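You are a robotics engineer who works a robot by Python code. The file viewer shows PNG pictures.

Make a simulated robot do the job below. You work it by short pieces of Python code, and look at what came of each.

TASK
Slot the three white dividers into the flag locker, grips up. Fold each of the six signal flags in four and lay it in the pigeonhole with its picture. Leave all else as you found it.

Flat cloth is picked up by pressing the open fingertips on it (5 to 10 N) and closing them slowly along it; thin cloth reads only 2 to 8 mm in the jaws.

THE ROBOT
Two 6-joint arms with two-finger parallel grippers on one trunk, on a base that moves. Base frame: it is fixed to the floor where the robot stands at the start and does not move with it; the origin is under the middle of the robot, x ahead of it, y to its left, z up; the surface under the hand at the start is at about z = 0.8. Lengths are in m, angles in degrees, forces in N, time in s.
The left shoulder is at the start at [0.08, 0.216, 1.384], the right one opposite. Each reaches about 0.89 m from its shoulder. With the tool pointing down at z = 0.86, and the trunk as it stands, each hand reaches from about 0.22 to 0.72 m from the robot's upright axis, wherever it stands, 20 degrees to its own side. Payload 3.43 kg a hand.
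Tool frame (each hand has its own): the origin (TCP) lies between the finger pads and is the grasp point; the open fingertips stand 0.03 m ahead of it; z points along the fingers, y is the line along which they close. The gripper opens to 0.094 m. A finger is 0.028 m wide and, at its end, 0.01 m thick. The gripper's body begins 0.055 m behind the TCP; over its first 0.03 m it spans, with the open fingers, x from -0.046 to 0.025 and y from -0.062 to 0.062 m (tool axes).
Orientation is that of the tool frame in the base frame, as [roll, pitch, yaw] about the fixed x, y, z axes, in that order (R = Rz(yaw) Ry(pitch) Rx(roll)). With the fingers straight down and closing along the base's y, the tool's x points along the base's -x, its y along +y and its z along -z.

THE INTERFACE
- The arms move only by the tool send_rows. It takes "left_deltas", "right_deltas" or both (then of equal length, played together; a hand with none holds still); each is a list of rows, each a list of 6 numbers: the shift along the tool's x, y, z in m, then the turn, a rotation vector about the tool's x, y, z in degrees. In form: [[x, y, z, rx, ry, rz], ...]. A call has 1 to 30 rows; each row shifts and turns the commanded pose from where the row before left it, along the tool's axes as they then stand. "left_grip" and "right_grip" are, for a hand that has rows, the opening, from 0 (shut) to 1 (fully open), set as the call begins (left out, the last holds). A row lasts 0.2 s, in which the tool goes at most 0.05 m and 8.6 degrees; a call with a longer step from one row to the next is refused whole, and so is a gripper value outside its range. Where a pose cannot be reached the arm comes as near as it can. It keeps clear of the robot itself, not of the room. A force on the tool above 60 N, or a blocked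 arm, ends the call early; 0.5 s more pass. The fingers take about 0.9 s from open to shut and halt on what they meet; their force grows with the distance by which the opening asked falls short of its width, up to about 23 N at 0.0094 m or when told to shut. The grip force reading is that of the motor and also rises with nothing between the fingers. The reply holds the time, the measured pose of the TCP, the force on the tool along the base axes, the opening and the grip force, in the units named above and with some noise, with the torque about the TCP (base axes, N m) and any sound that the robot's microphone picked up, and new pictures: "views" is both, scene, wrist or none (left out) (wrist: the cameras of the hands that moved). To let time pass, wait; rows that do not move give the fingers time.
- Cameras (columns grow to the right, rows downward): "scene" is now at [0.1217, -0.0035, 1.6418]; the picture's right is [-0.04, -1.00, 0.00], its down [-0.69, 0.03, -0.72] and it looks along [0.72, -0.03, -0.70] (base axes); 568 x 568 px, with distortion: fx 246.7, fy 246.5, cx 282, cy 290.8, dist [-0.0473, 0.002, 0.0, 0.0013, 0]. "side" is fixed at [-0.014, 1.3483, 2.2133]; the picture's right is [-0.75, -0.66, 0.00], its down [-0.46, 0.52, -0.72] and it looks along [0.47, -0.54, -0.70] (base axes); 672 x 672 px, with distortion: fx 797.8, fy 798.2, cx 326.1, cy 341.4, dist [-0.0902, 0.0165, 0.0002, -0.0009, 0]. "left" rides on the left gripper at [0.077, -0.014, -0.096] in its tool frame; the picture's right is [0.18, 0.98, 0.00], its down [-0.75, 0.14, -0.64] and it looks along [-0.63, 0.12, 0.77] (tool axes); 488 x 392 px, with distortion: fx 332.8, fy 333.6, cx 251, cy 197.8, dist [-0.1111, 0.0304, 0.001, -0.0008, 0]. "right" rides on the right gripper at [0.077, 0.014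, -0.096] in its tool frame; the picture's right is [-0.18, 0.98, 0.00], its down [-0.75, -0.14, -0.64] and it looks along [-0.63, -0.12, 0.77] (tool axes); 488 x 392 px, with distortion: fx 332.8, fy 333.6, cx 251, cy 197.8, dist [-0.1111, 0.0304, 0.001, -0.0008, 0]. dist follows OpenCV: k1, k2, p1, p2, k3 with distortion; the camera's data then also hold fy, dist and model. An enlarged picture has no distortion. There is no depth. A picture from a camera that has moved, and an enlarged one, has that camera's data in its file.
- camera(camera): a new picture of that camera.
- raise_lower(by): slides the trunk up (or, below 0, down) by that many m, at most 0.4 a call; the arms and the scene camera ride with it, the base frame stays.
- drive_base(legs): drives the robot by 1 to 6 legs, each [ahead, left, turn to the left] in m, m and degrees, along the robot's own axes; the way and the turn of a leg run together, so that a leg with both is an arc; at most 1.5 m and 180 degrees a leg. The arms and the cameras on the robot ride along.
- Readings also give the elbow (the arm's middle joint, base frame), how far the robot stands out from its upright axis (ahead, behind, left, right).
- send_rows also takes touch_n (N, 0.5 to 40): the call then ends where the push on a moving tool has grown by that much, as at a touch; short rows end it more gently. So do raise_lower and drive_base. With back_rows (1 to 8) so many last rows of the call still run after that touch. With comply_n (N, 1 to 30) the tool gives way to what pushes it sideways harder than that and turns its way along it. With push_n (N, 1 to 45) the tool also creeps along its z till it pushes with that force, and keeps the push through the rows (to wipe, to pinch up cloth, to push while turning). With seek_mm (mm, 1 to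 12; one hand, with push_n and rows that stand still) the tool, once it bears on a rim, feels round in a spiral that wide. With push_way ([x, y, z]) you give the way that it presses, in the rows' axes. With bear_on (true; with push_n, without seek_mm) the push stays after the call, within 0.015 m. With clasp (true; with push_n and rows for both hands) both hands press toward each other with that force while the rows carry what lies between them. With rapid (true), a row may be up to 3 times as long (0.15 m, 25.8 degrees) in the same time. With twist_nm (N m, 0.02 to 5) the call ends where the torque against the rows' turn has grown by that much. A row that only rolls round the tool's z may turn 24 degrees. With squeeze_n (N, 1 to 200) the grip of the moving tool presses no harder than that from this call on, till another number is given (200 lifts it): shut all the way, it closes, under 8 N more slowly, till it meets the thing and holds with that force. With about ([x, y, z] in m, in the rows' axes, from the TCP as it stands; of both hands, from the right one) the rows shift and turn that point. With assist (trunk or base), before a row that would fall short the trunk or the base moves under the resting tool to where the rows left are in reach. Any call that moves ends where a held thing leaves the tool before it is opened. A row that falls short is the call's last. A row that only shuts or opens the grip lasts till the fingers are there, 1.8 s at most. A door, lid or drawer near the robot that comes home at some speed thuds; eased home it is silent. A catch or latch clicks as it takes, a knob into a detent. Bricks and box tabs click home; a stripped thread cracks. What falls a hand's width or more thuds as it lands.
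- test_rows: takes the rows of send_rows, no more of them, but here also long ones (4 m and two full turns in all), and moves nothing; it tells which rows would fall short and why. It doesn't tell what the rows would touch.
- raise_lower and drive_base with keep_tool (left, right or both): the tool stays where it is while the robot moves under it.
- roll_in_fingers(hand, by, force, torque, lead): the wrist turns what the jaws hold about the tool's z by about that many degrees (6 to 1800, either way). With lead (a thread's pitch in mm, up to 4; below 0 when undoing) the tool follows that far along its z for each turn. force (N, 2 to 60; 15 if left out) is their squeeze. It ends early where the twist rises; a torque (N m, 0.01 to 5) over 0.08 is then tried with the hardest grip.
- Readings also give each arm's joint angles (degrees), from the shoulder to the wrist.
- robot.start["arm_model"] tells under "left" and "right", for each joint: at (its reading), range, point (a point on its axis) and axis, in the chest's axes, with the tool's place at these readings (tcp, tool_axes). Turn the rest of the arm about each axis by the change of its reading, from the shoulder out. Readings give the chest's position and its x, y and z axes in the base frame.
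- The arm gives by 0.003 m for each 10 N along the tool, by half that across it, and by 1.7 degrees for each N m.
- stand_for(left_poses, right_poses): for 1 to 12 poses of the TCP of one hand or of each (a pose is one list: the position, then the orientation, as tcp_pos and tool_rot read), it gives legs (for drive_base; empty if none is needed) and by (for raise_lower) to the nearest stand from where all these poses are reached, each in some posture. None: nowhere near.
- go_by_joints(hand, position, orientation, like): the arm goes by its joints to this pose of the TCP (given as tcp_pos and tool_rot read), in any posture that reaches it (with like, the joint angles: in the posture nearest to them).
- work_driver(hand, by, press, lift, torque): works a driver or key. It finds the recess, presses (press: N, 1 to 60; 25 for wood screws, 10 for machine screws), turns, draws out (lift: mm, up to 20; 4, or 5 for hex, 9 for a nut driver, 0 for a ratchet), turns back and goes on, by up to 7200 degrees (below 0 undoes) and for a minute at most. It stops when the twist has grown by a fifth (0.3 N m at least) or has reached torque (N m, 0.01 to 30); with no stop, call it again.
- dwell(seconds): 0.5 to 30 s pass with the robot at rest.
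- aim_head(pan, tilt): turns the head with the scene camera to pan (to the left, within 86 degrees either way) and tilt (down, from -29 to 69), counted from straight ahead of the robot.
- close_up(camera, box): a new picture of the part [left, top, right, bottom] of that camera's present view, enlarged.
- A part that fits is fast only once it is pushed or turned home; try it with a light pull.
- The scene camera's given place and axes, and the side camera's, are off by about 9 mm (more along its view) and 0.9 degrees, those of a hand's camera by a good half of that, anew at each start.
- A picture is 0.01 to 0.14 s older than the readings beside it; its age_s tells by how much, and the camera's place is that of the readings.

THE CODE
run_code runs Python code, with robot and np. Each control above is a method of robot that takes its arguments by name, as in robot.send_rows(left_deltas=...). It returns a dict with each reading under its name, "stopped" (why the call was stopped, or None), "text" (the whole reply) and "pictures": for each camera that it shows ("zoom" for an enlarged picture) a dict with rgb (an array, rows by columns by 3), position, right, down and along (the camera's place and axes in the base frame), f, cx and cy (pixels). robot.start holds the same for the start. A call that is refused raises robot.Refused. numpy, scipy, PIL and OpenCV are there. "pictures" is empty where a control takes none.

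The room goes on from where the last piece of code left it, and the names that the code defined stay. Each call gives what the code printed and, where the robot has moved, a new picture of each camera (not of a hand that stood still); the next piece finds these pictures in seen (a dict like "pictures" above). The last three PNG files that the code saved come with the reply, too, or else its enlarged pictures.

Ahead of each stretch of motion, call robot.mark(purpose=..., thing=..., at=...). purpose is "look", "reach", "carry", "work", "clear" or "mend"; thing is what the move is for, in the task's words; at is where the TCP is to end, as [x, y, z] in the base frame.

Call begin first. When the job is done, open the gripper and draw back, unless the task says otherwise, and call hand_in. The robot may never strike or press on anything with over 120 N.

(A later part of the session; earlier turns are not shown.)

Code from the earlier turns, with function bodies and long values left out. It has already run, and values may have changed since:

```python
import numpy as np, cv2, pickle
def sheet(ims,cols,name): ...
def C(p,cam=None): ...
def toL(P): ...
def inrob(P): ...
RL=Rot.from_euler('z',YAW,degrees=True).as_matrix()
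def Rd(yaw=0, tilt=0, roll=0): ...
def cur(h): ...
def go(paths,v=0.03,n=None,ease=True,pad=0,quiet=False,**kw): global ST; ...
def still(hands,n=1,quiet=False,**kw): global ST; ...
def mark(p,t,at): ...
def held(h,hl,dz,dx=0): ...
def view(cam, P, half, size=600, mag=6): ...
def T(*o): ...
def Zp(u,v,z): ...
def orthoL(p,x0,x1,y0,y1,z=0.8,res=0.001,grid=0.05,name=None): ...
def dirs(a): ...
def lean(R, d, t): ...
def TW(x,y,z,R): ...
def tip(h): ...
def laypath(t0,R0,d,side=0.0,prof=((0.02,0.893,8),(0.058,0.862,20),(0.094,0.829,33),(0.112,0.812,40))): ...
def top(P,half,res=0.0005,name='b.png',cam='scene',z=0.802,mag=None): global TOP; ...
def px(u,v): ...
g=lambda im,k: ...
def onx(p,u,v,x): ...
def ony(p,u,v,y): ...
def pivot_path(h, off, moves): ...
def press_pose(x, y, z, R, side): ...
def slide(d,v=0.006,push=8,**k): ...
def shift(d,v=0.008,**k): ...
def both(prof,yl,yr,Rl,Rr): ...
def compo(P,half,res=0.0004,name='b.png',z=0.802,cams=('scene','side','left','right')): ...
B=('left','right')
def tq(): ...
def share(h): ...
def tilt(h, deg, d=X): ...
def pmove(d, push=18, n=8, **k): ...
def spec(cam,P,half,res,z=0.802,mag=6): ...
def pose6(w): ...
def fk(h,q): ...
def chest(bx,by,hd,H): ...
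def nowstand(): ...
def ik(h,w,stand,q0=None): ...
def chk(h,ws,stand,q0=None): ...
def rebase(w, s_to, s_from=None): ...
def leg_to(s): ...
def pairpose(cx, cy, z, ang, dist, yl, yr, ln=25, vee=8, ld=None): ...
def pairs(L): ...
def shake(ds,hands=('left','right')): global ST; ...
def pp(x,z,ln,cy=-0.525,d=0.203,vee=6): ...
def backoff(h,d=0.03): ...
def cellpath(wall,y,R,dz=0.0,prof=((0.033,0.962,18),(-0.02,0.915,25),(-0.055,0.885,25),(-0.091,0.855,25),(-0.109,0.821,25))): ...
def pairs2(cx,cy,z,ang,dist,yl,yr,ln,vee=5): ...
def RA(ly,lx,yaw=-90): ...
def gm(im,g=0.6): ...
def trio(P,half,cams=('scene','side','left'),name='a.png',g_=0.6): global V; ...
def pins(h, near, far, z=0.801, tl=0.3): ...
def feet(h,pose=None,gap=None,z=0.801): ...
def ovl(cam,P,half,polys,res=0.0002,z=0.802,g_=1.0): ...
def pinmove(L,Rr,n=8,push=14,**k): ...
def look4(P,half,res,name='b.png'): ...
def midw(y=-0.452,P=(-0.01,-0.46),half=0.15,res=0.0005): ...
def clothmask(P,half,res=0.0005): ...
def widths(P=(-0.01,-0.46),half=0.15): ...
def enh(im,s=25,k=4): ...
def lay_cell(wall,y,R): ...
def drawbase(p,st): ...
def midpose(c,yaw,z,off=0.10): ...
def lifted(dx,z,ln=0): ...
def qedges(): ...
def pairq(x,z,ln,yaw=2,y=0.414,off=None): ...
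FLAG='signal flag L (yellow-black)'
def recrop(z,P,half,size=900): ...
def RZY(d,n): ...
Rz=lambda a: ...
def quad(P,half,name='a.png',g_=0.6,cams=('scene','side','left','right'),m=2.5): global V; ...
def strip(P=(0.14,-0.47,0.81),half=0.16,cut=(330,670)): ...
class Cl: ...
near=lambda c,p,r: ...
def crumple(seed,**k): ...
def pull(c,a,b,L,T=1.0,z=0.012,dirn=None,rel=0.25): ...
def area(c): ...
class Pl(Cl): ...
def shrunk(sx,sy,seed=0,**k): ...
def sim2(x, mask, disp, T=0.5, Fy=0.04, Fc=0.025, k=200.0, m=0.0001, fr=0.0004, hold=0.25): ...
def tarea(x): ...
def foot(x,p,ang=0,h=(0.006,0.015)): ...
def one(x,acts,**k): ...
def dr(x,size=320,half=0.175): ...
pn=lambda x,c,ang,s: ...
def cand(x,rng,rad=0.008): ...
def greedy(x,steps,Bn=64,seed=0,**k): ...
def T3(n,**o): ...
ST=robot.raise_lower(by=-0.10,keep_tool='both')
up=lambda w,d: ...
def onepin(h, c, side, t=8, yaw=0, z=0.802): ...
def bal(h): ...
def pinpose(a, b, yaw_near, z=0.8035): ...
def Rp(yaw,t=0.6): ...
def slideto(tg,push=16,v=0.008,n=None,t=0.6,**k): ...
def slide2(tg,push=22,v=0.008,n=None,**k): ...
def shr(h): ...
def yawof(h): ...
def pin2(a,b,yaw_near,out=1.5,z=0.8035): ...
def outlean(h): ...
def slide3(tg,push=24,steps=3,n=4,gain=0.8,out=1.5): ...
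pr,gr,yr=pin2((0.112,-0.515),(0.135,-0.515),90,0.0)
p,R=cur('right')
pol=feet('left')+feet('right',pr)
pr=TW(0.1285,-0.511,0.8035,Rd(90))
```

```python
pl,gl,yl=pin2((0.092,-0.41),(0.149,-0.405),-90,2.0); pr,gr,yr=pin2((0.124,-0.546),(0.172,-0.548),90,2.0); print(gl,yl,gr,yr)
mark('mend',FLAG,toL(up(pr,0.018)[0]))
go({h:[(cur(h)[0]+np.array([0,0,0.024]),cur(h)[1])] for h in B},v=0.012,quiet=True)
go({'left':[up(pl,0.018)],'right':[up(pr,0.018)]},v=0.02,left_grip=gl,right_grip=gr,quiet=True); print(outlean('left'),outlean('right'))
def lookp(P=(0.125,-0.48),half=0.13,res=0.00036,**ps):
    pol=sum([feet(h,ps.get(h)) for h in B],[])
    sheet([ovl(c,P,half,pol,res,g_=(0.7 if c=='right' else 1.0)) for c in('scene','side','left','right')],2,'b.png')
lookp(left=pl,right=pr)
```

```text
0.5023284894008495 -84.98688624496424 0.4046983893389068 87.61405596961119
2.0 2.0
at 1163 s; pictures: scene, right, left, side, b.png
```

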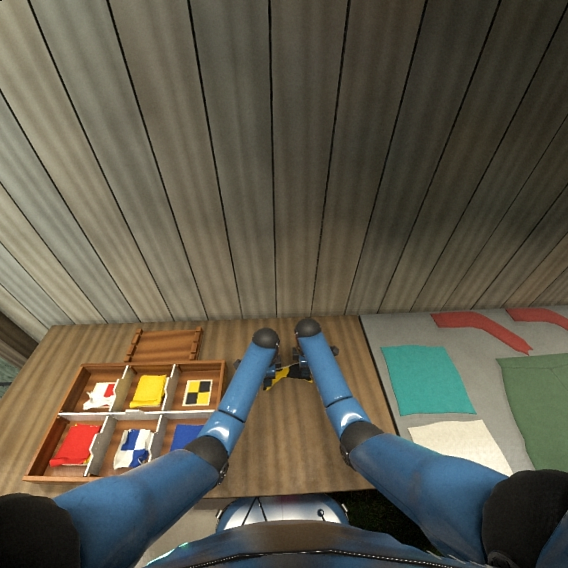

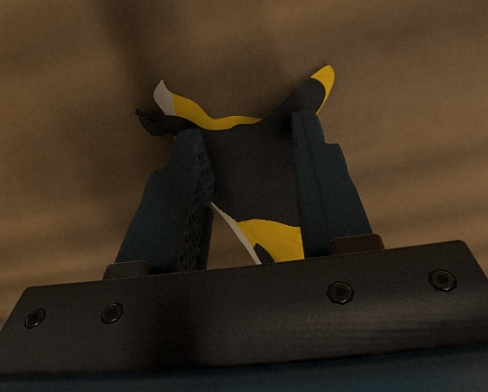

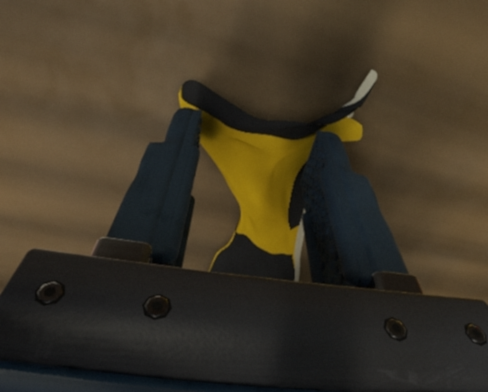

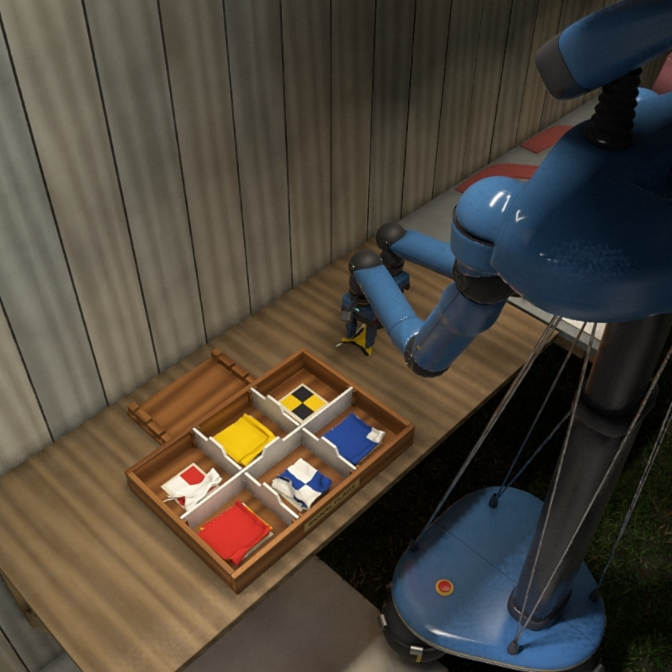

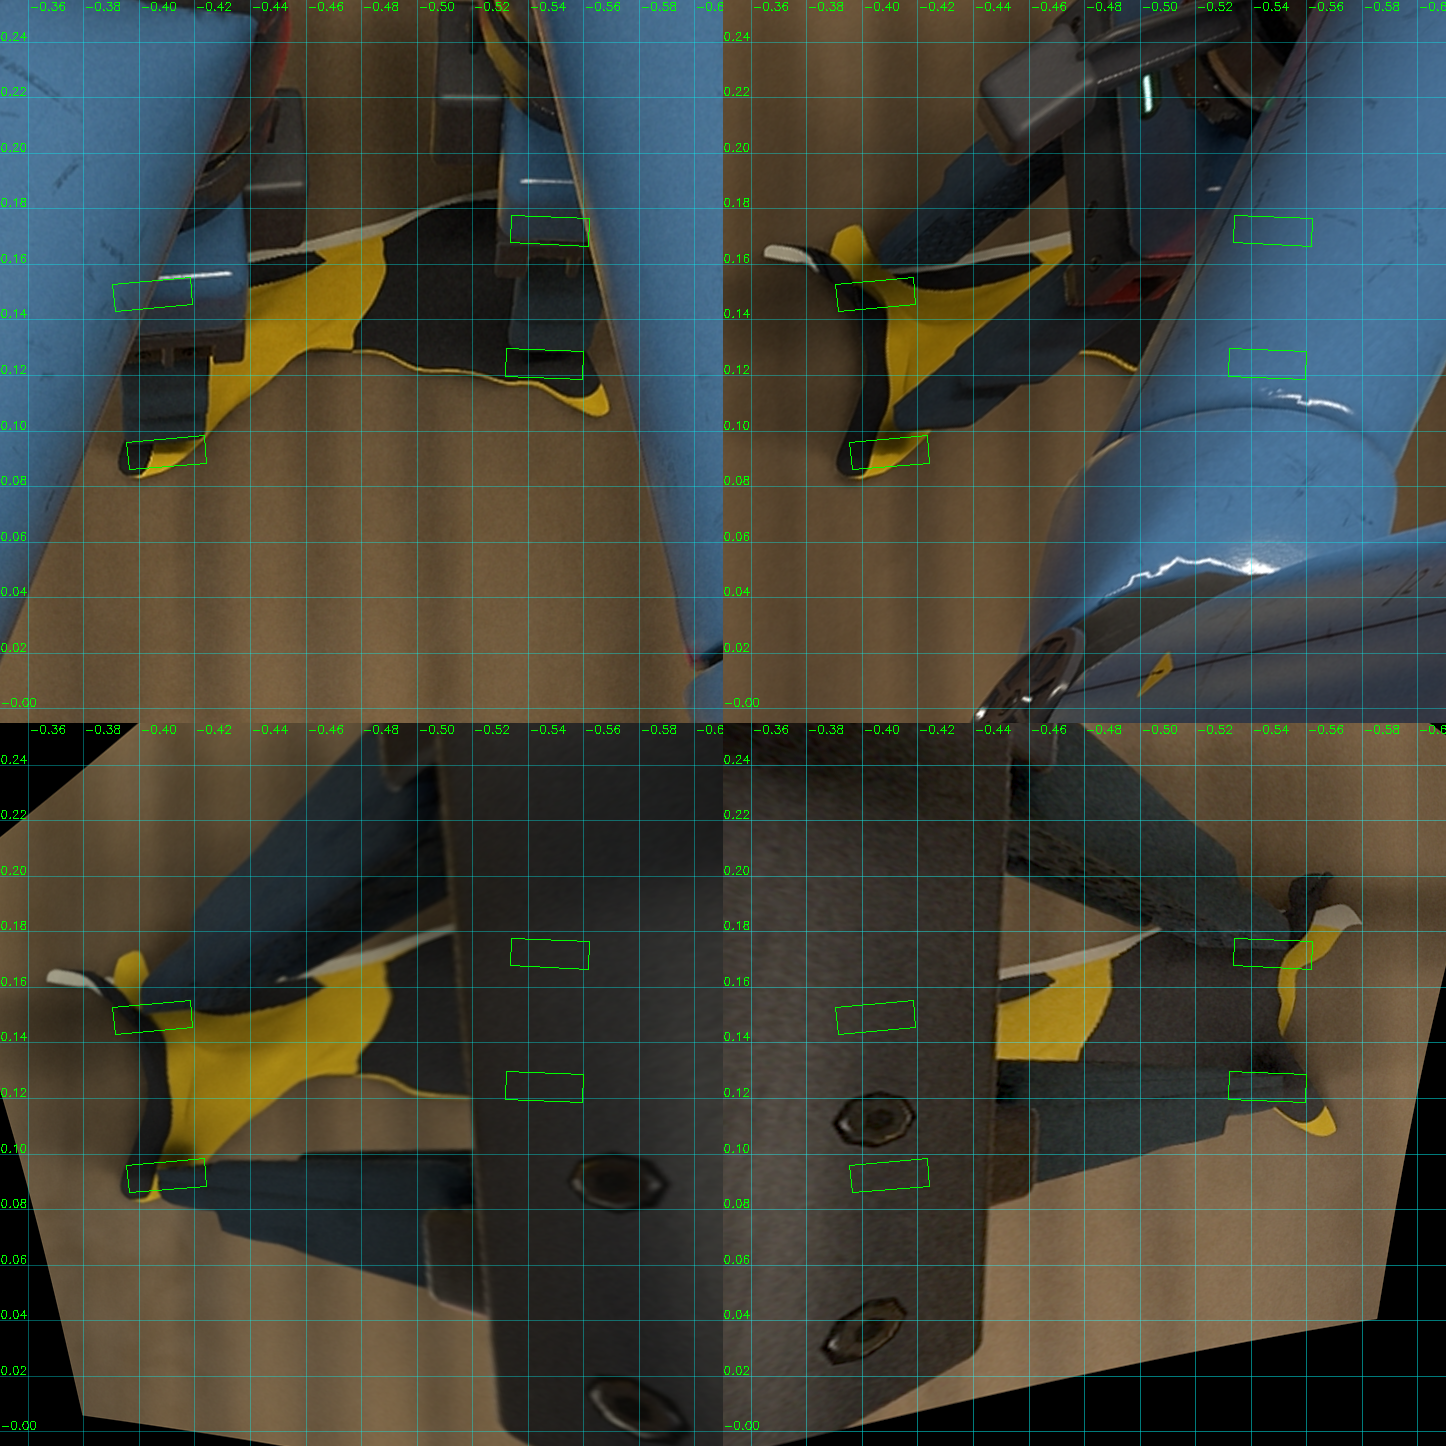

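```python
pl,gl,yl=pin2((0.102,-0.412),(0.148,-0.41),-90,2.0); pr,gr,yr=pin2((0.127,-0.546),(0.171,-0.546),90,2.0); print(gl,yl,gr,yr)
mark('mend',FLAG,toL(pr[0]))
go({'left':[up(pl,0.009),pl],'right':[up(pr,0.009),pr]},v=0.012,left_grip=gl,right_grip=gr,quiet=True)
still(B,5,push_n=24,quiet=True); bal('left'); bal('right')
slide3({'left':(0.123,-0.388,-90,0.6),'right':(0.134,-0.571,90,0.6)},push=24,steps=3,n=3,out=1.5)
lookp()
```

```text
0.3834410397115463 -87.51044707800084 0.36170212765957455 90.0
left F [-1.3  3.2 23.6] load share to the far/left finger -0.86 tilt 0.20 tip [ 0.125  -0.4111  0.8013] gap 0.036
right F [ 1.9 -2.1 24.1] load share to the far/left finger -1.46 tilt 0.40 tip [ 0.1493 -0.5456  0.8015] gap 0.0338
left F [-2.5 -5.8 21. ] load share to the far/left finger 0.17 tilt 0.00 tip [ 0.1263 -0.4083  0.8012] gap 0.0422
   out 0.9
right F [ 4.4  6.3 22.4] load share to the far/left finger -0.63 tilt 0.00 tip [ 0.1468 -0.5512  0.8013] gap 0.0396
   out 1.1
left F [  0.7 -14.2  20.2] load share to the far/left finger 0.18 tilt -0.10 tip [ 0.1244 -0.3971  0.8011] gap 0.0482
   out 0.7
right F [ 8.2 11.9 22.7] load share to the far/left finger -1.15 tilt -0.00 tip [ 0.1397 -0.5604  0.8013] gap 0.0468
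   out 1.0
left F [  3.  -16.3  24.2] load share to the far/left finger -0.52 tilt 0.10 tip [ 0.1236 -0.3893  0.8012] gap 0.0548
   out 1.1
right F [ 3.1 15.7 22.4] load share to the far/left finger 0.35 tilt -0.40 tip [ 0.1329 -0.5694  0.8014] gap 0.0556
   out 1.2
at 1169 s; pictures: scene, right, left, side, b.png
```

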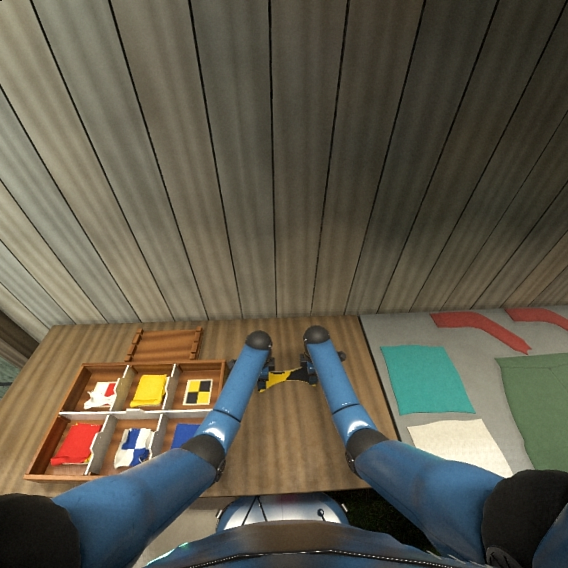

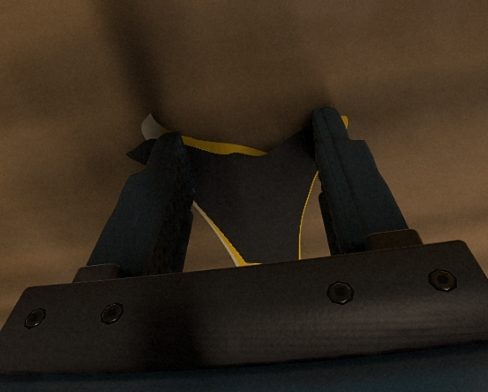

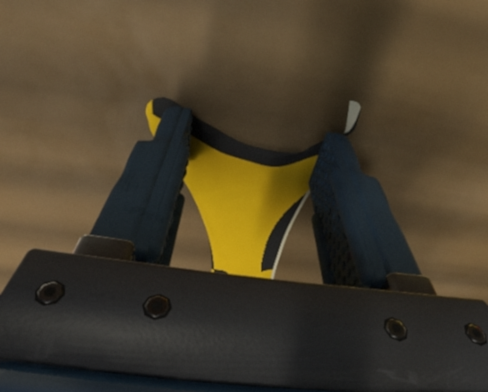

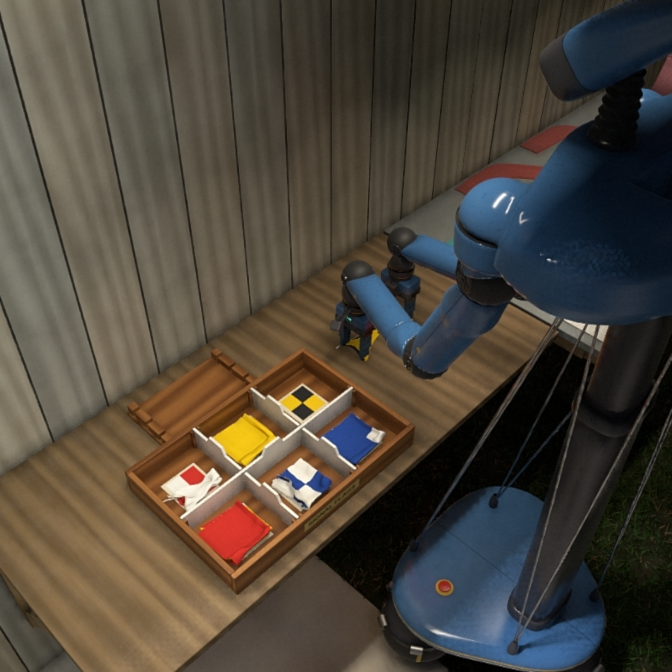

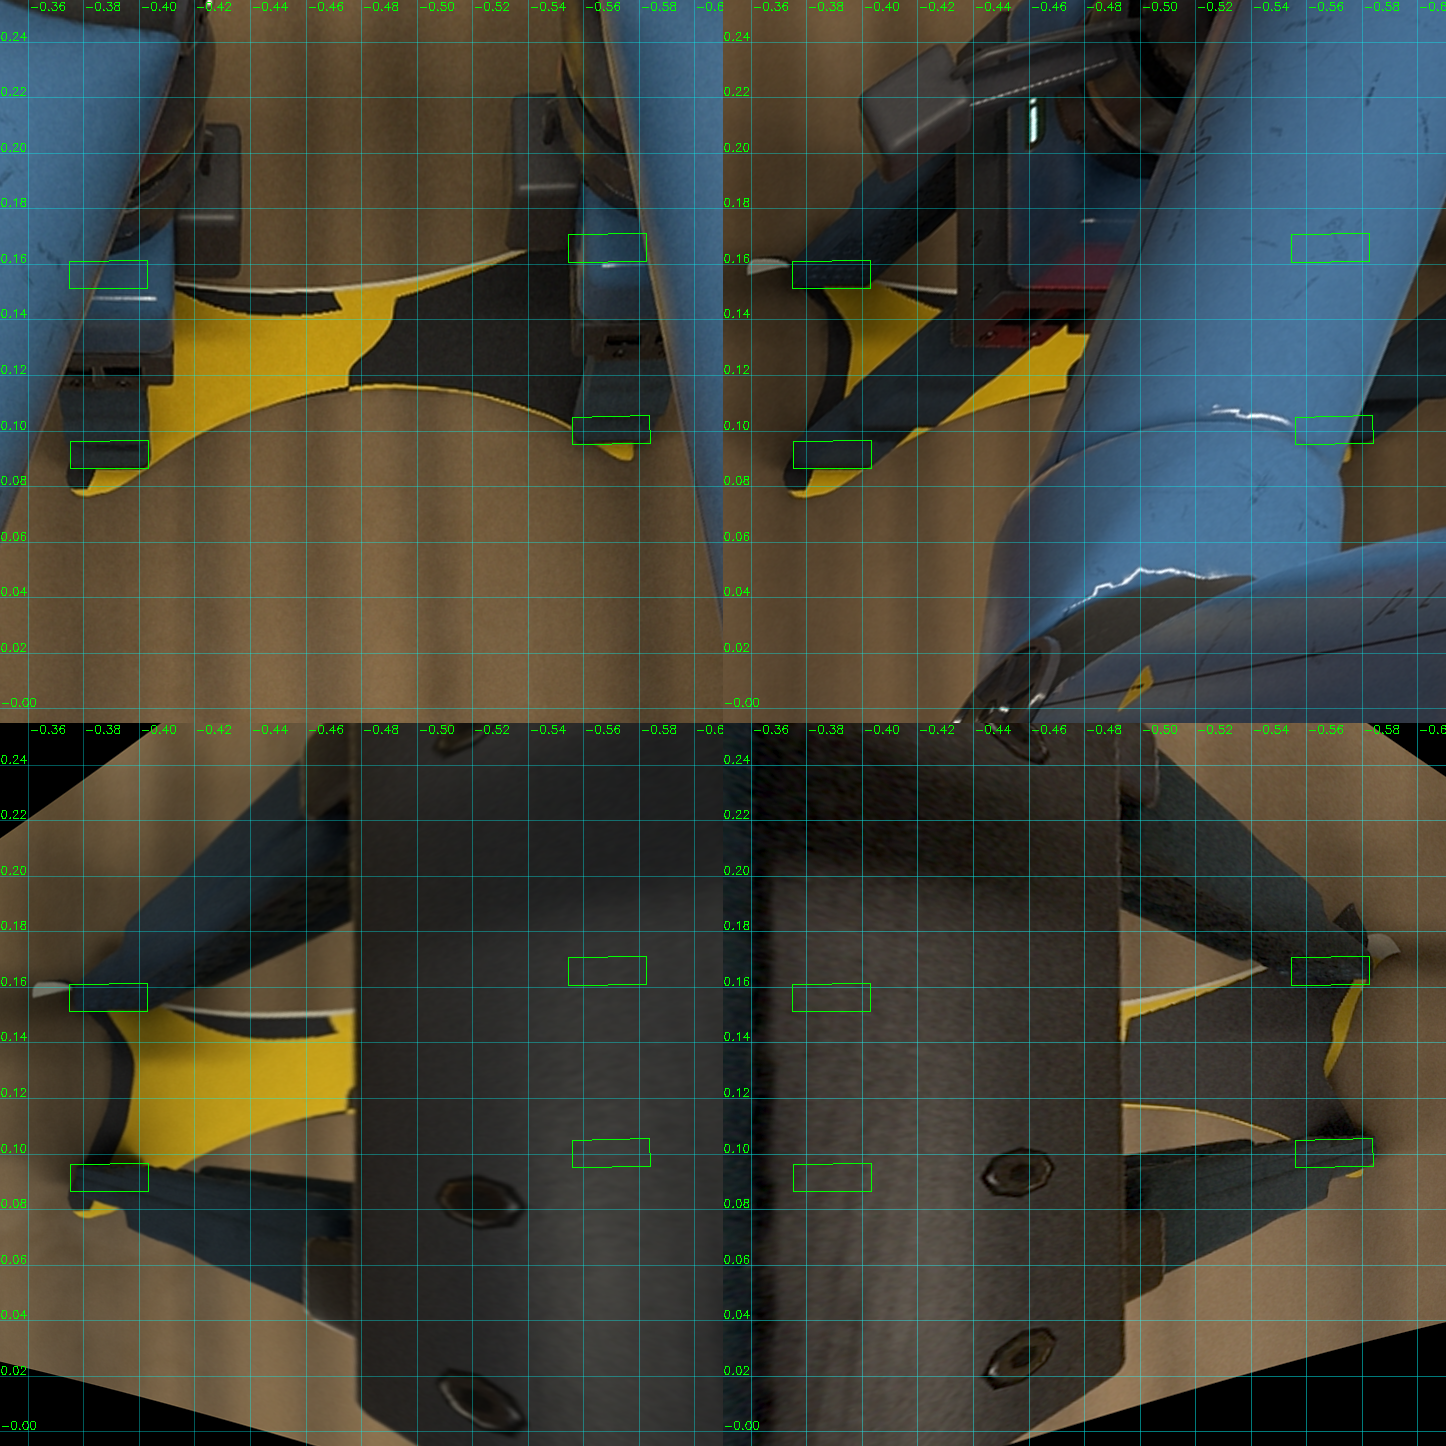

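```python
slide3({'left':(0.123,-0.368,-90,0.82),'right':(0.126,-0.59,90,0.82)},push=26,steps=3,n=3,out=1.5)
lookp(half=0.14,res=0.0004)
```

```text
left F [  1.9 -15.9  22.3] load share to the far/left finger -0.15 tilt 0.00 tip [ 0.1228 -0.3821  0.8013] gap 0.061
   out 1.6
right F [ 0.5 15.9 26.7] load share to the far/left finger 0.22 tilt -0.20 tip [ 0.1301 -0.5764  0.8014] gap 0.0612
   out 1.2
left F [  1.5 -15.1  25. ] load share to the far/left finger -0.21 tilt -0.30 tip [ 0.1235 -0.3743  0.8011] gap 0.0696
   out 1.8
right F [ 0.2 16.7 24.3] load share to the far/left finger 0.40 tilt 0.00 tip [ 0.1276 -0.5837  0.8014] gap 0.0692
   out 1.8
left F [  1.2 -15.5  25. ] load share to the far/left finger -0.03 tilt -0.30 tip [ 0.1232 -0.3682  0.8011] gap 0.0764
   out 1.6
right F [-1.3 18.8 23. ] load share to the far/left finger 0.43 tilt 0.70 tip [ 0.1255 -0.5887  0.8008] gap 0.0768
   out 1.3
at 1172 s; pictures: scene, right, left, side, b.png
```

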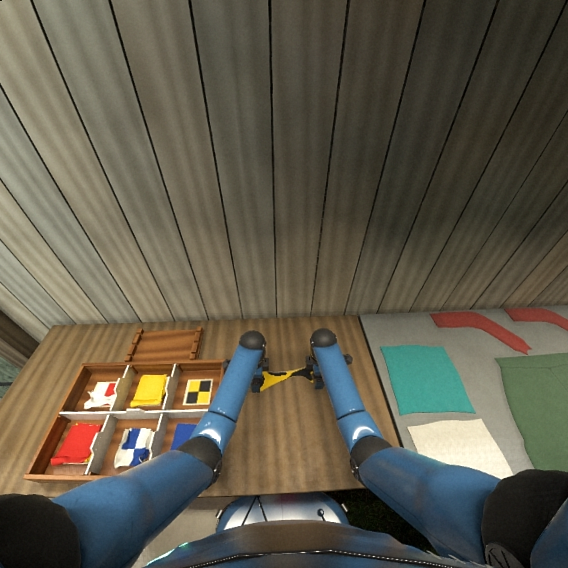

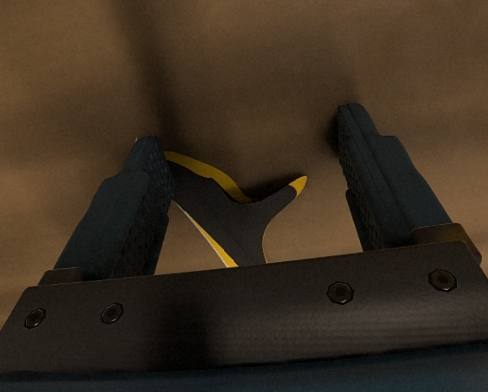

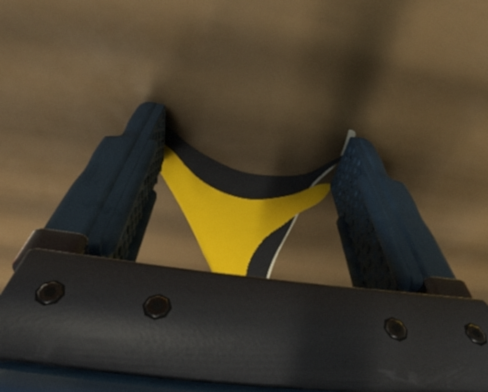

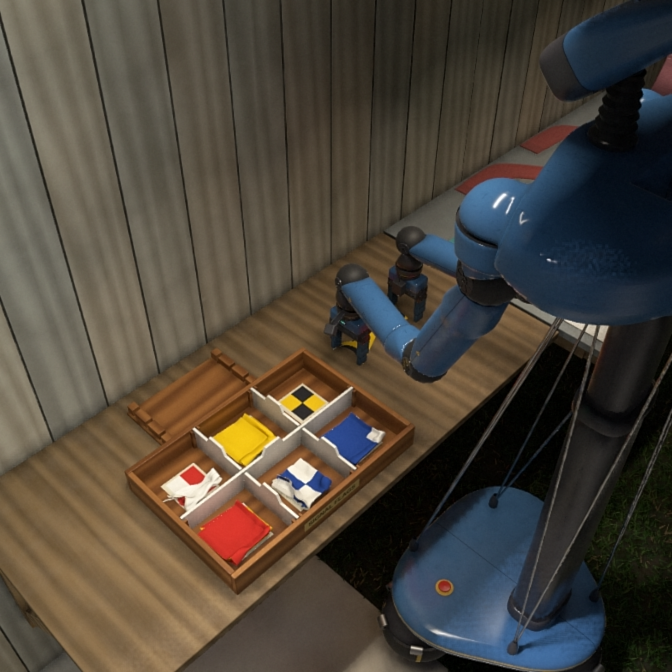

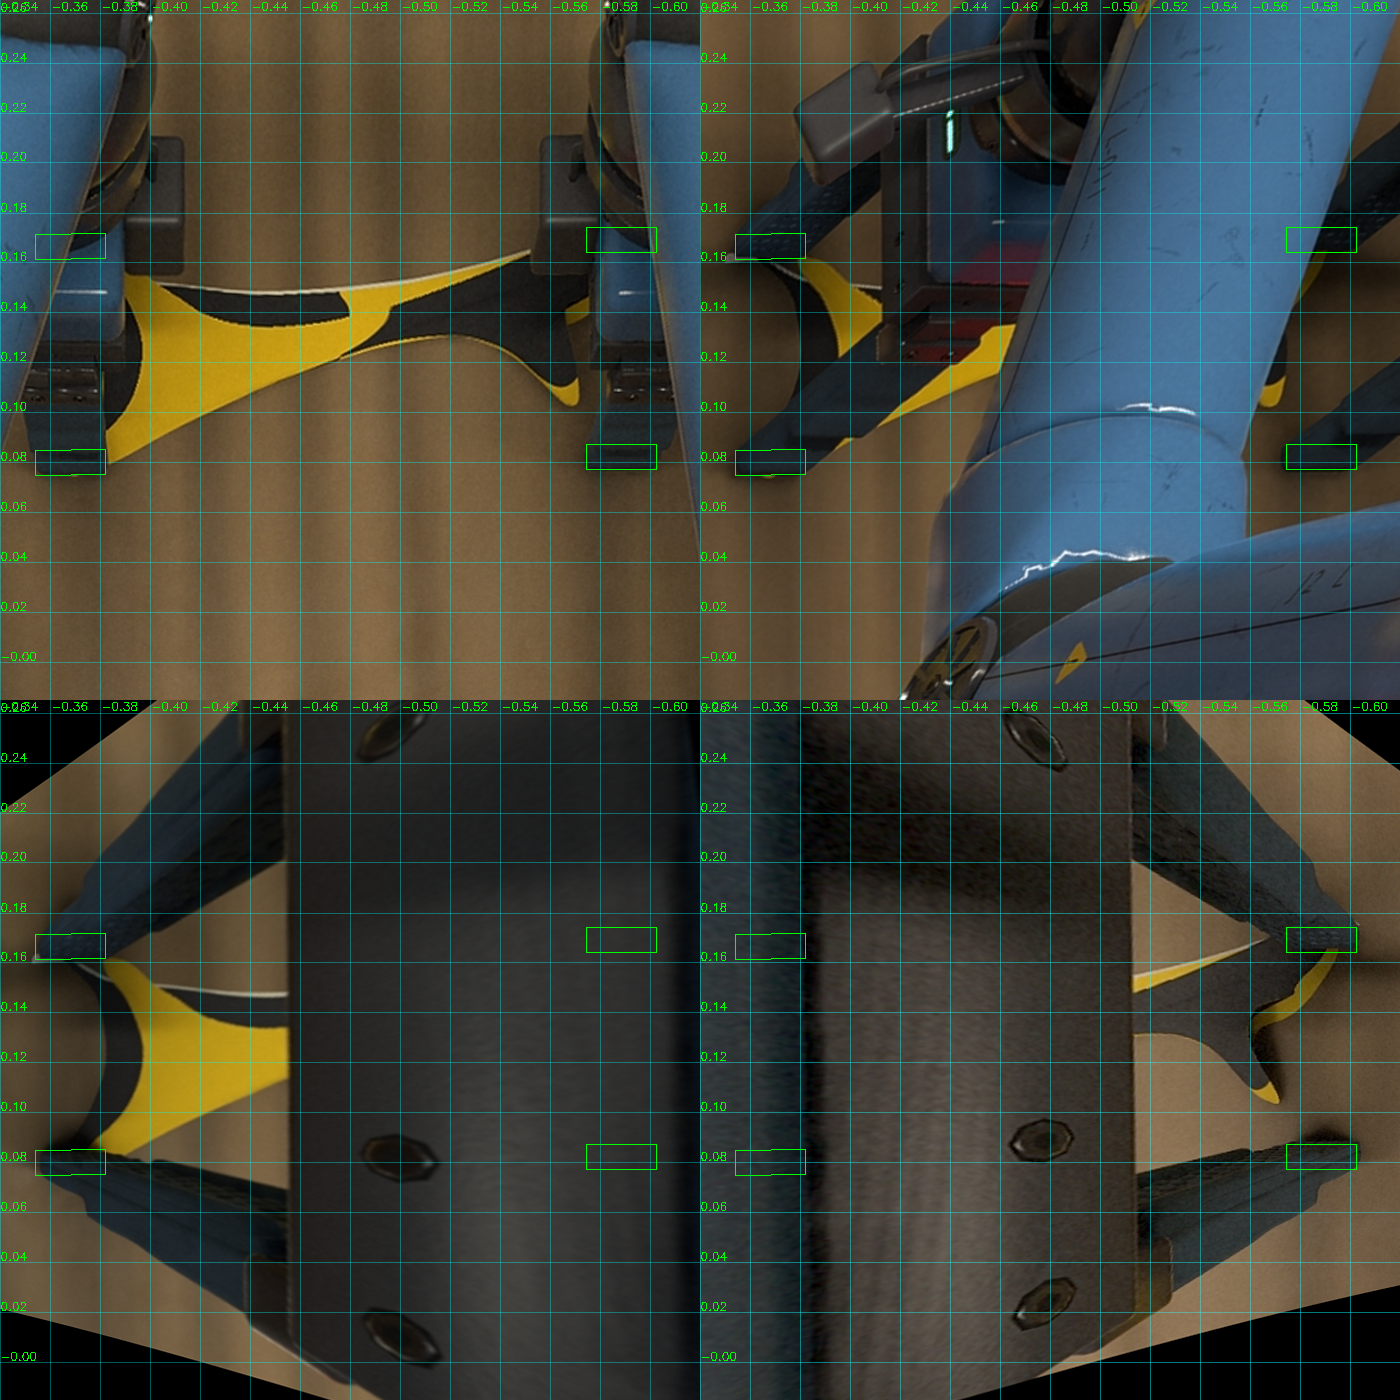

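```python
pr=TW(0.135,-0.48,0.8035,Rd(90))
p,R=cur('right')
mark('mend',FLAG,toL(up(pr,0.022)[0]))
go({'right':[(p+np.array([0,0,0.026])+RL@np.array([0.0,0.006,0]),R)]},v=0.012,quiet=True)
go({'right':[up(pr,0.022)]},v=0.025,right_grip=0.0,quiet=True); print(outlean('right')); bal('left'); bal('right')
def look2(P=(0.125,-0.48),half=0.125,res=0.00036,cams=('scene','right'),**ps):
    pol=sum([feet(h,ps.get(h)) for h in B],[])
    sheet([ovl(c,P,half,pol,res,g_=(0.7 if c=='right' else 1.0))[int(0.04/res):-int(0.04/res)] for c in cams],min(2,len(cams)),'b.png')
def ovl2(cam,P,hx,hy,polys,res=0.0003,z=0.802,g_=1.0):
    if cam in('scene','side'): zp=top(P,max(hx,hy),res,None,cam,z)
    else: zp=C(robot.camera(camera=cam)['pictures'][cam],cam)
    im=orthoL(zp,P[0]-hx,P[0]+hx,P[1]-hy,P[1]+hy,z,res,0.02).copy()
    if g_!=1: im=gm(im,g_)
    im=np.ascontiguousarray(im)
    for q in polys:
        uv=np.stack([(P[1]+hy-q[:,1])/res,(P[0]+hx-q[:,0])/res],1).astype(np.int32); cv2.polylines(im,[uv],True,(0,255,0),1)
    return im
def look2(P=(0.125,-0.48),hx=0.08,hy=0.125,res=0.00036,cams=('scene','right'),**ps):
    pol=sum([feet(h,ps.get(h)) for h in B],[])
    sheet([ovl2(c,P,hx,hy,pol,res,g_=(0.7 if c=='right' else 1.0)) for c in cams],min(2,len(cams)),'b.png')
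look2(right=pr)
```

```text
-0.2
left F [-1.4 -7.9 29.2] load share to the far/left finger 0.26 tilt -0.40 tip [ 0.1234 -0.3666  0.8011] gap 0.0772
right F [ 1.  -1.   0.7] load share to the far/left finger 12.18 tilt 0.10 tip [ 0.1357 -0.4798  0.8252] gap 0.0
at 1176 s; pictures: scene, right, side, b.png
```

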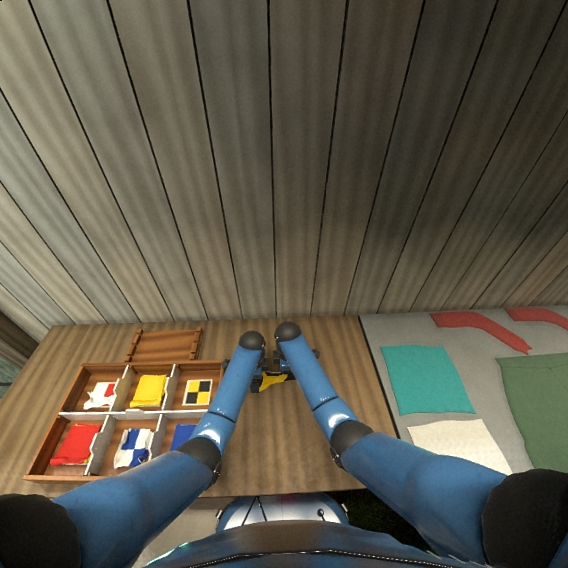

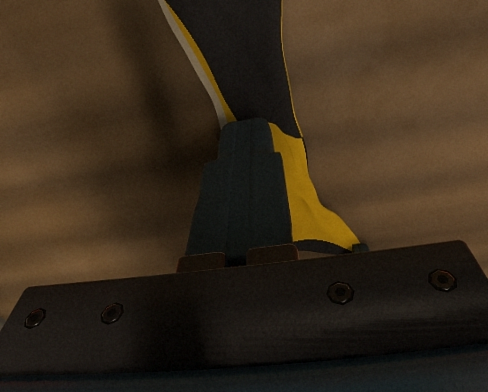

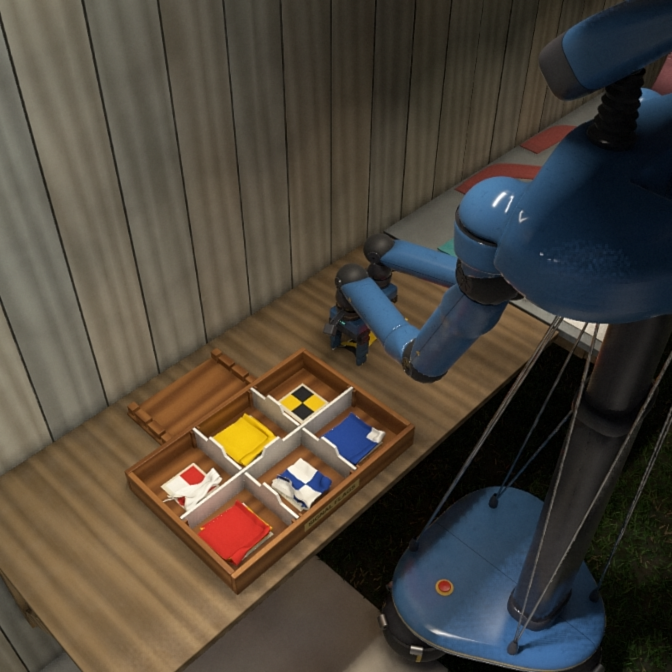

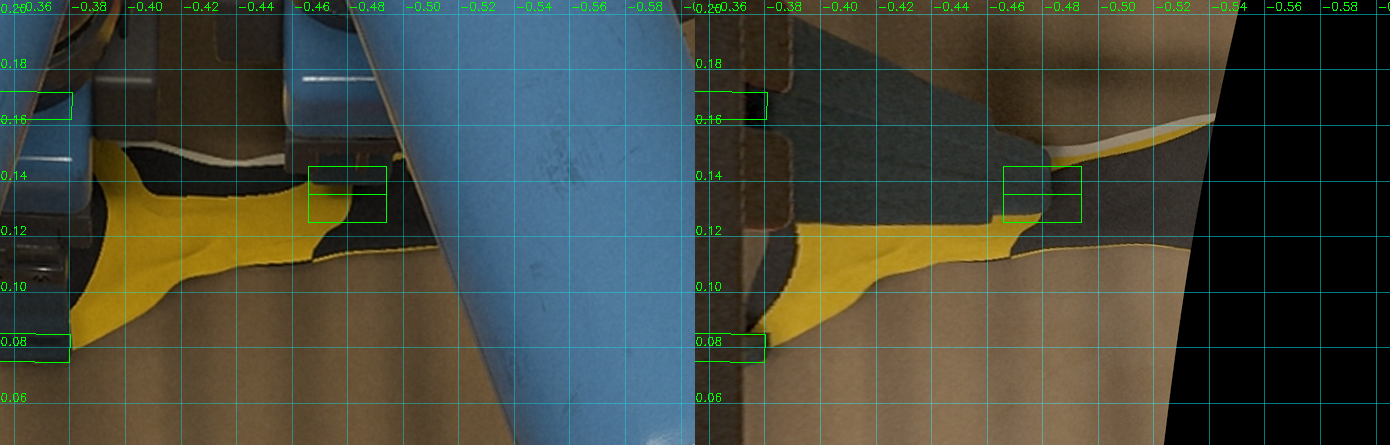

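```python
def spread(tg,grip,push=20,steps=2,out=0.0):
    # tg: hand -> (x,y,yaw): press there, then open in place
    ps={h:TW(c[0],c[1],0.8035,Rd(c[2])) for h,c in tg.items()}
    mark('mend',FLAG,toL(list(ps.values())[0][0]))
    go({h:[up(w,0.009),w] for h,w in ps.items()},v=0.014,quiet=True)
    still(list(tg),4,push_n=push,quiet=True)
    for h in tg: bal(h)
    g0={h:ST[h+'_finger_gap']/0.094 for h in tg}
    for i in range(1,steps+1):
        still(list(tg),2,push_n=push,quiet=True,**{h+'_grip':float(g0[h]+(grip[h]-g0[h])*i/steps) for h in tg})
        for h in tg: bal(h)
spread({'right':(0.129,-0.479,90)},{'right':0.5})
look2()
```

```text
right F [-2.7 -3.5 19.7] load share to the far/left finger 0.14 tilt 0.10 tip [ 0.1292 -0.4792  0.8011] gap 0.0
right F [ 2.1 -0.6 19.5] load share to the far/left finger -0.61 tilt 0.10 tip [ 0.1317 -0.4779  0.8011] gap 0.0224
right F [ 5.1  0.3 18.9] load share to the far/left finger -1.02 tilt -0.20 tip [ 0.1329 -0.4782  0.801 ] gap 0.0464
at 1180 s; pictures: scene, right, side, b.png
```

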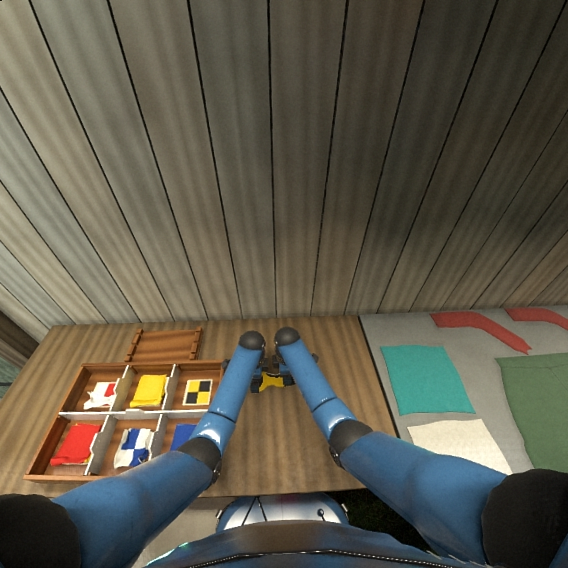

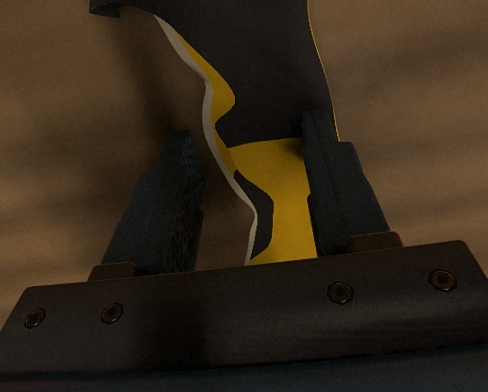

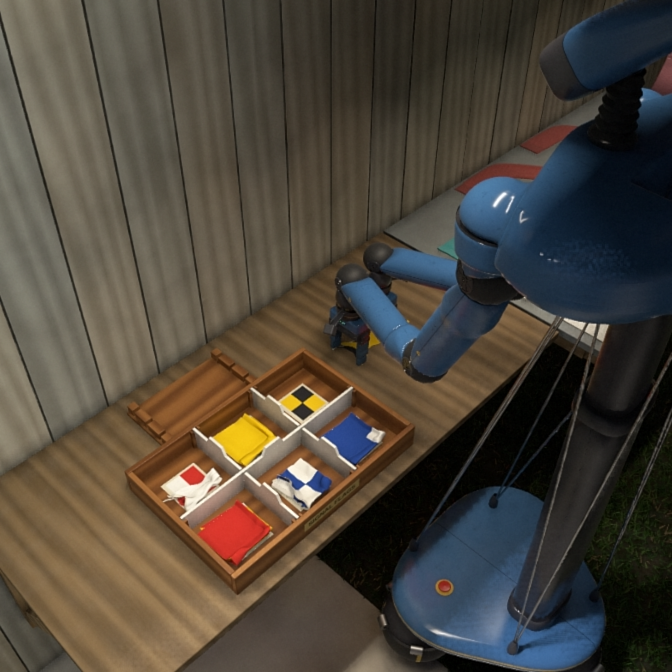

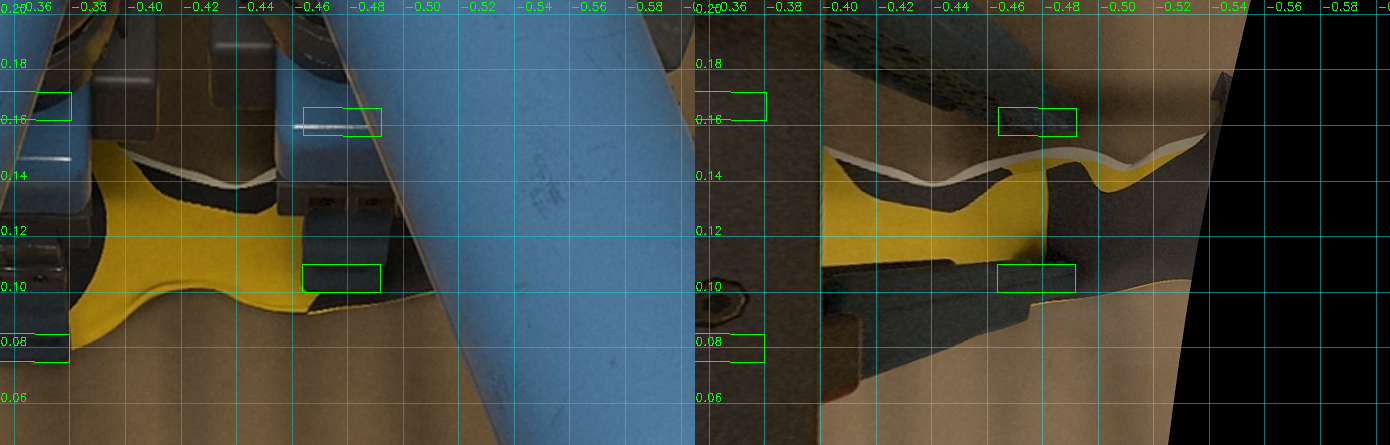

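```python
def hover(tg,h=0.022,grips={},lift=0.024):
    ps={k:TW(c[0],c[1],0.8035,Rd(c[2])) for k,c in tg.items()}
    mark('mend',FLAG,toL(up(list(ps.values())[0],h)[0]))
    low=[k for k in tg if tip(k)[2]<0.81]
    if low: go({k:[(cur(k)[0]+np.array([0,0,lift]),cur(k)[1])] for k in low},v=0.016,quiet=True)
    go({k:[up(w,h)] for k,w in ps.items()},v=0.025,quiet=True,**{k+'_grip':float(g) for k,g in grips.items()})
    return ps
ps=hover({'left':(0.122,-0.424,-90),'right':(0.13,-0.532,90)},grips={'left':0.08,'right':0.1})
look2(cams=('scene','side','left','right'),**ps)
```

```text
at 1183 s; pictures: scene, right, left, side, b.png
```

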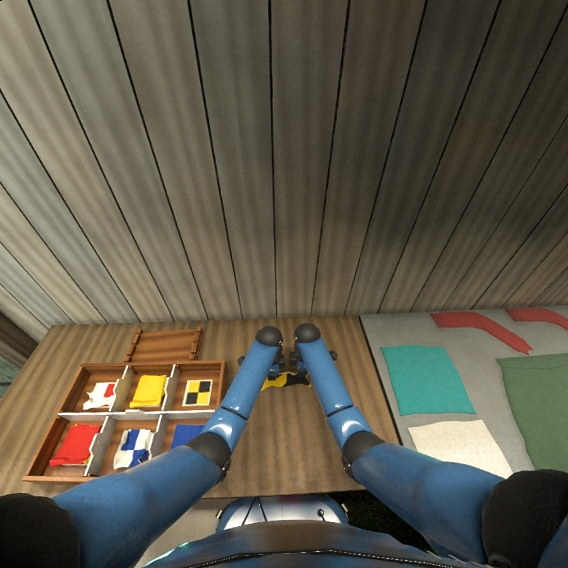

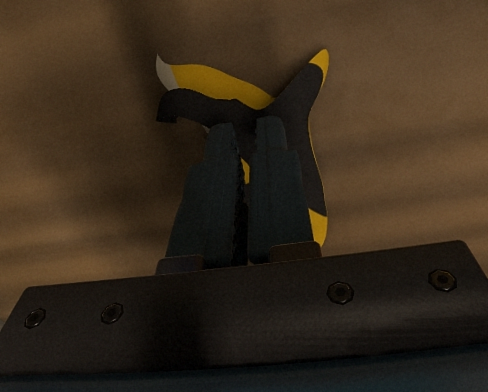

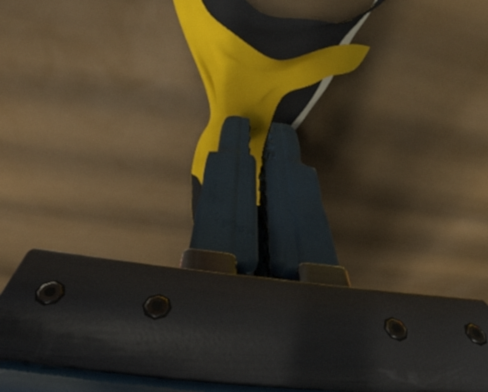

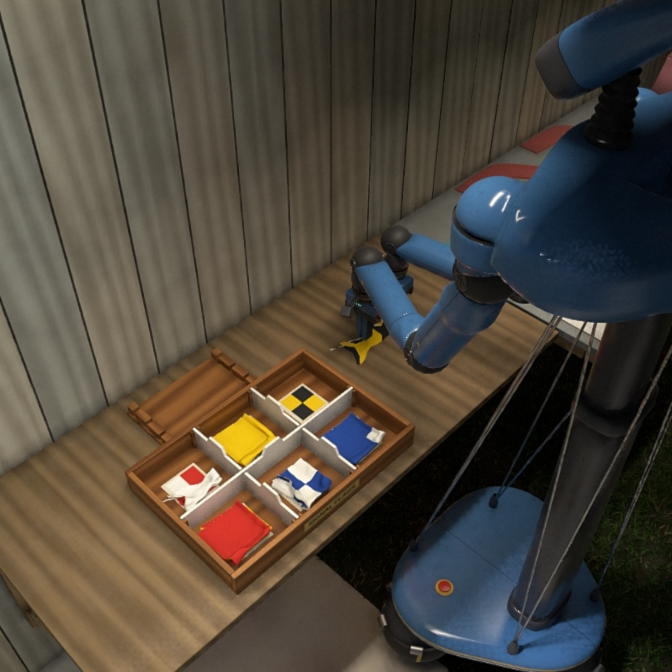

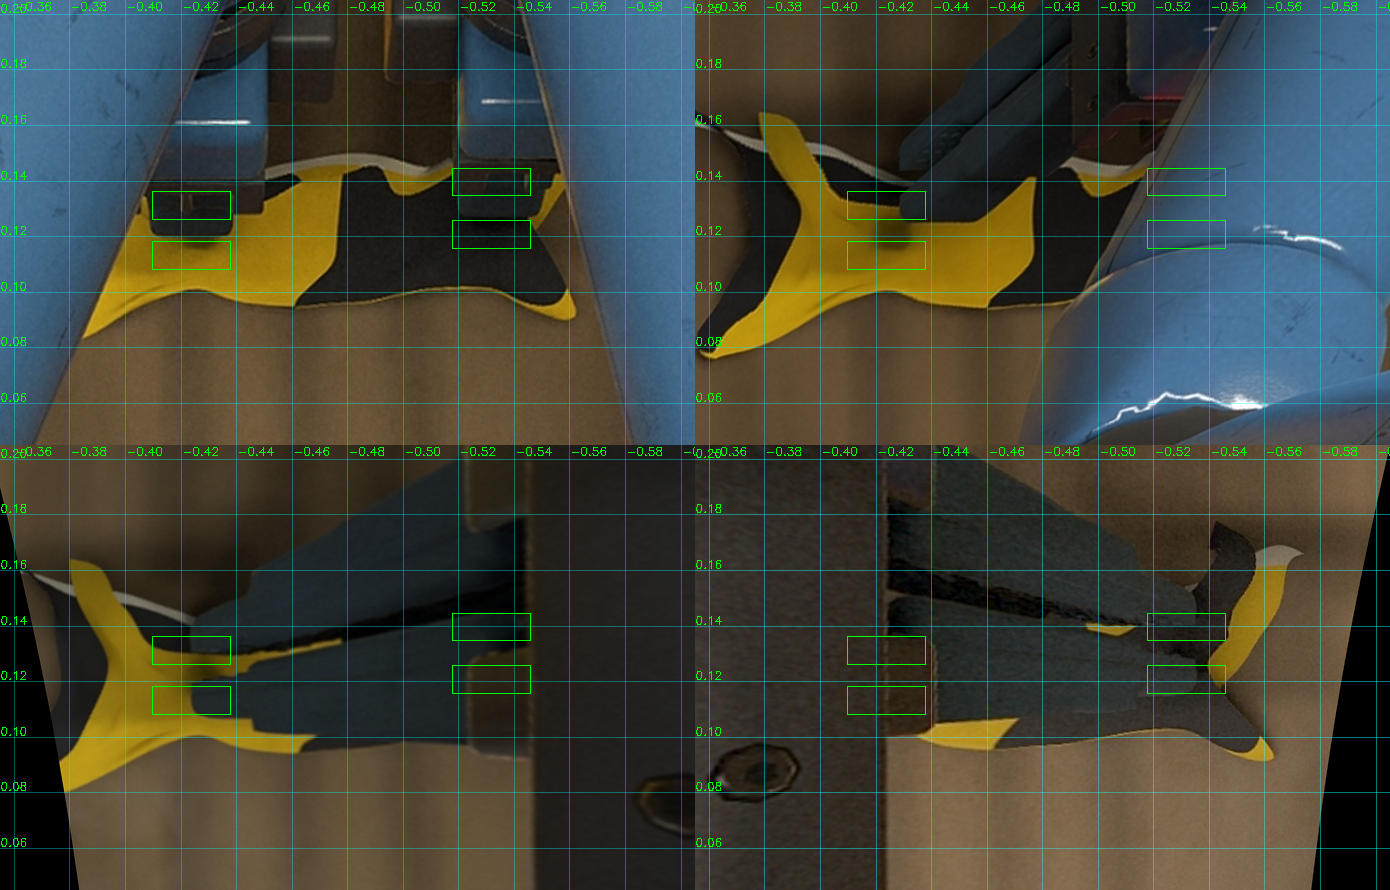

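```python
def creep(goal,push=27,step=0.004,stand=+1,quiet=False):
    # open the fingers in small steps; the hand yields so that both fingertips stay loaded. stand=+1: the far (or left) finger stays put
    global ST
    g={h:ST[h+'_finger_gap'] for h in goal}; n=int(np.ceil(max(goal[h]-g[h] for h in goal)/step)); log={h:[] for h in goal}
    for i in range(n+1):
        kw={}
        for h in goal:
            off,Fz,yv=shr(h); e=RL.T@yv; s=np.sign(e[0]) if abs(e[0])>0.5 else np.sign(e[1]); hs=ST[h+'_finger_gap']/2+0.005
            tgt=stand*s*0.15*hs if i==0 else 0.0
            d=float(np.clip(-(off-tgt)*Fz/160,-0.003,0.003))
            kw[h+'_deltas']=[[0,d,0,0,0,0]]; log[h].append('%.1f'%(s*off/hs))
            if i>0 and g[h]<goal[h]-0.001:
                g[h]=min(g[h]+step,0.094); kw[h+'_grip']=float(min(1,g[h]/0.094))
        ST=robot.send_rows(push_n=push,**kw)
        if ST['stopped']: print('STOP',ST['stopped']); break
    for h in goal:
        print(h,' '.join(log[h])); bal(h)
def pressat(tg,push=27,grips={}):
    ps={h:TW(c[0],c[1],0.8035,Rd(c[2])) for h,c in tg.items()}
    mark('mend',FLAG,toL(list(ps.values())[0][0]))
    go({h:[up(w,0.009),w] for h,w in ps.items()},v=0.014,quiet=True,**{k+'_grip':float(g) for k,g in grips.items()})
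    still(list(tg),4,push_n=push,quiet=True)
    for h in tg: bal(h)
pressat({'left':(0.121,-0.424,-90),'right':(0.1295,-0.531,90)},grips={'left':0.0})
creep({'left':0.028,'right':0.037})
look2(cams=('scene','side','left','right'),P=(0.11,-0.48))
```

```text
left F [ 0.3  4.9 26.1] load share to the far/left finger -1.86 tilt 0.70 tip [ 0.1216 -0.4242  0.801 ] gap 0.0
right F [ 2.1 -4.1 27.3] load share to the far/left finger -2.39 tilt 0.60 tip [ 0.13   -0.5309  0.8012] gap 0.009
left -1.9 -1.8 -0.8 -1.0 -1.3 -0.4 0.0 -1.1
left F [ 2.6  3.  28.6] load share to the far/left finger -1.05 tilt 0.50 tip [ 0.1346 -0.4247  0.8011] gap 0.0272
right -2.4 -2.2 -1.5 -1.8 -0.1 -1.0 -0.8 -0.4
right F [ 0.  -0.4 25.8] load share to the far/left finger -0.90 tilt 0.10 tip [ 0.1482 -0.5303  0.8012] gap 0.0364
at 1191 s; pictures: scene, right, left, side, b.png
```

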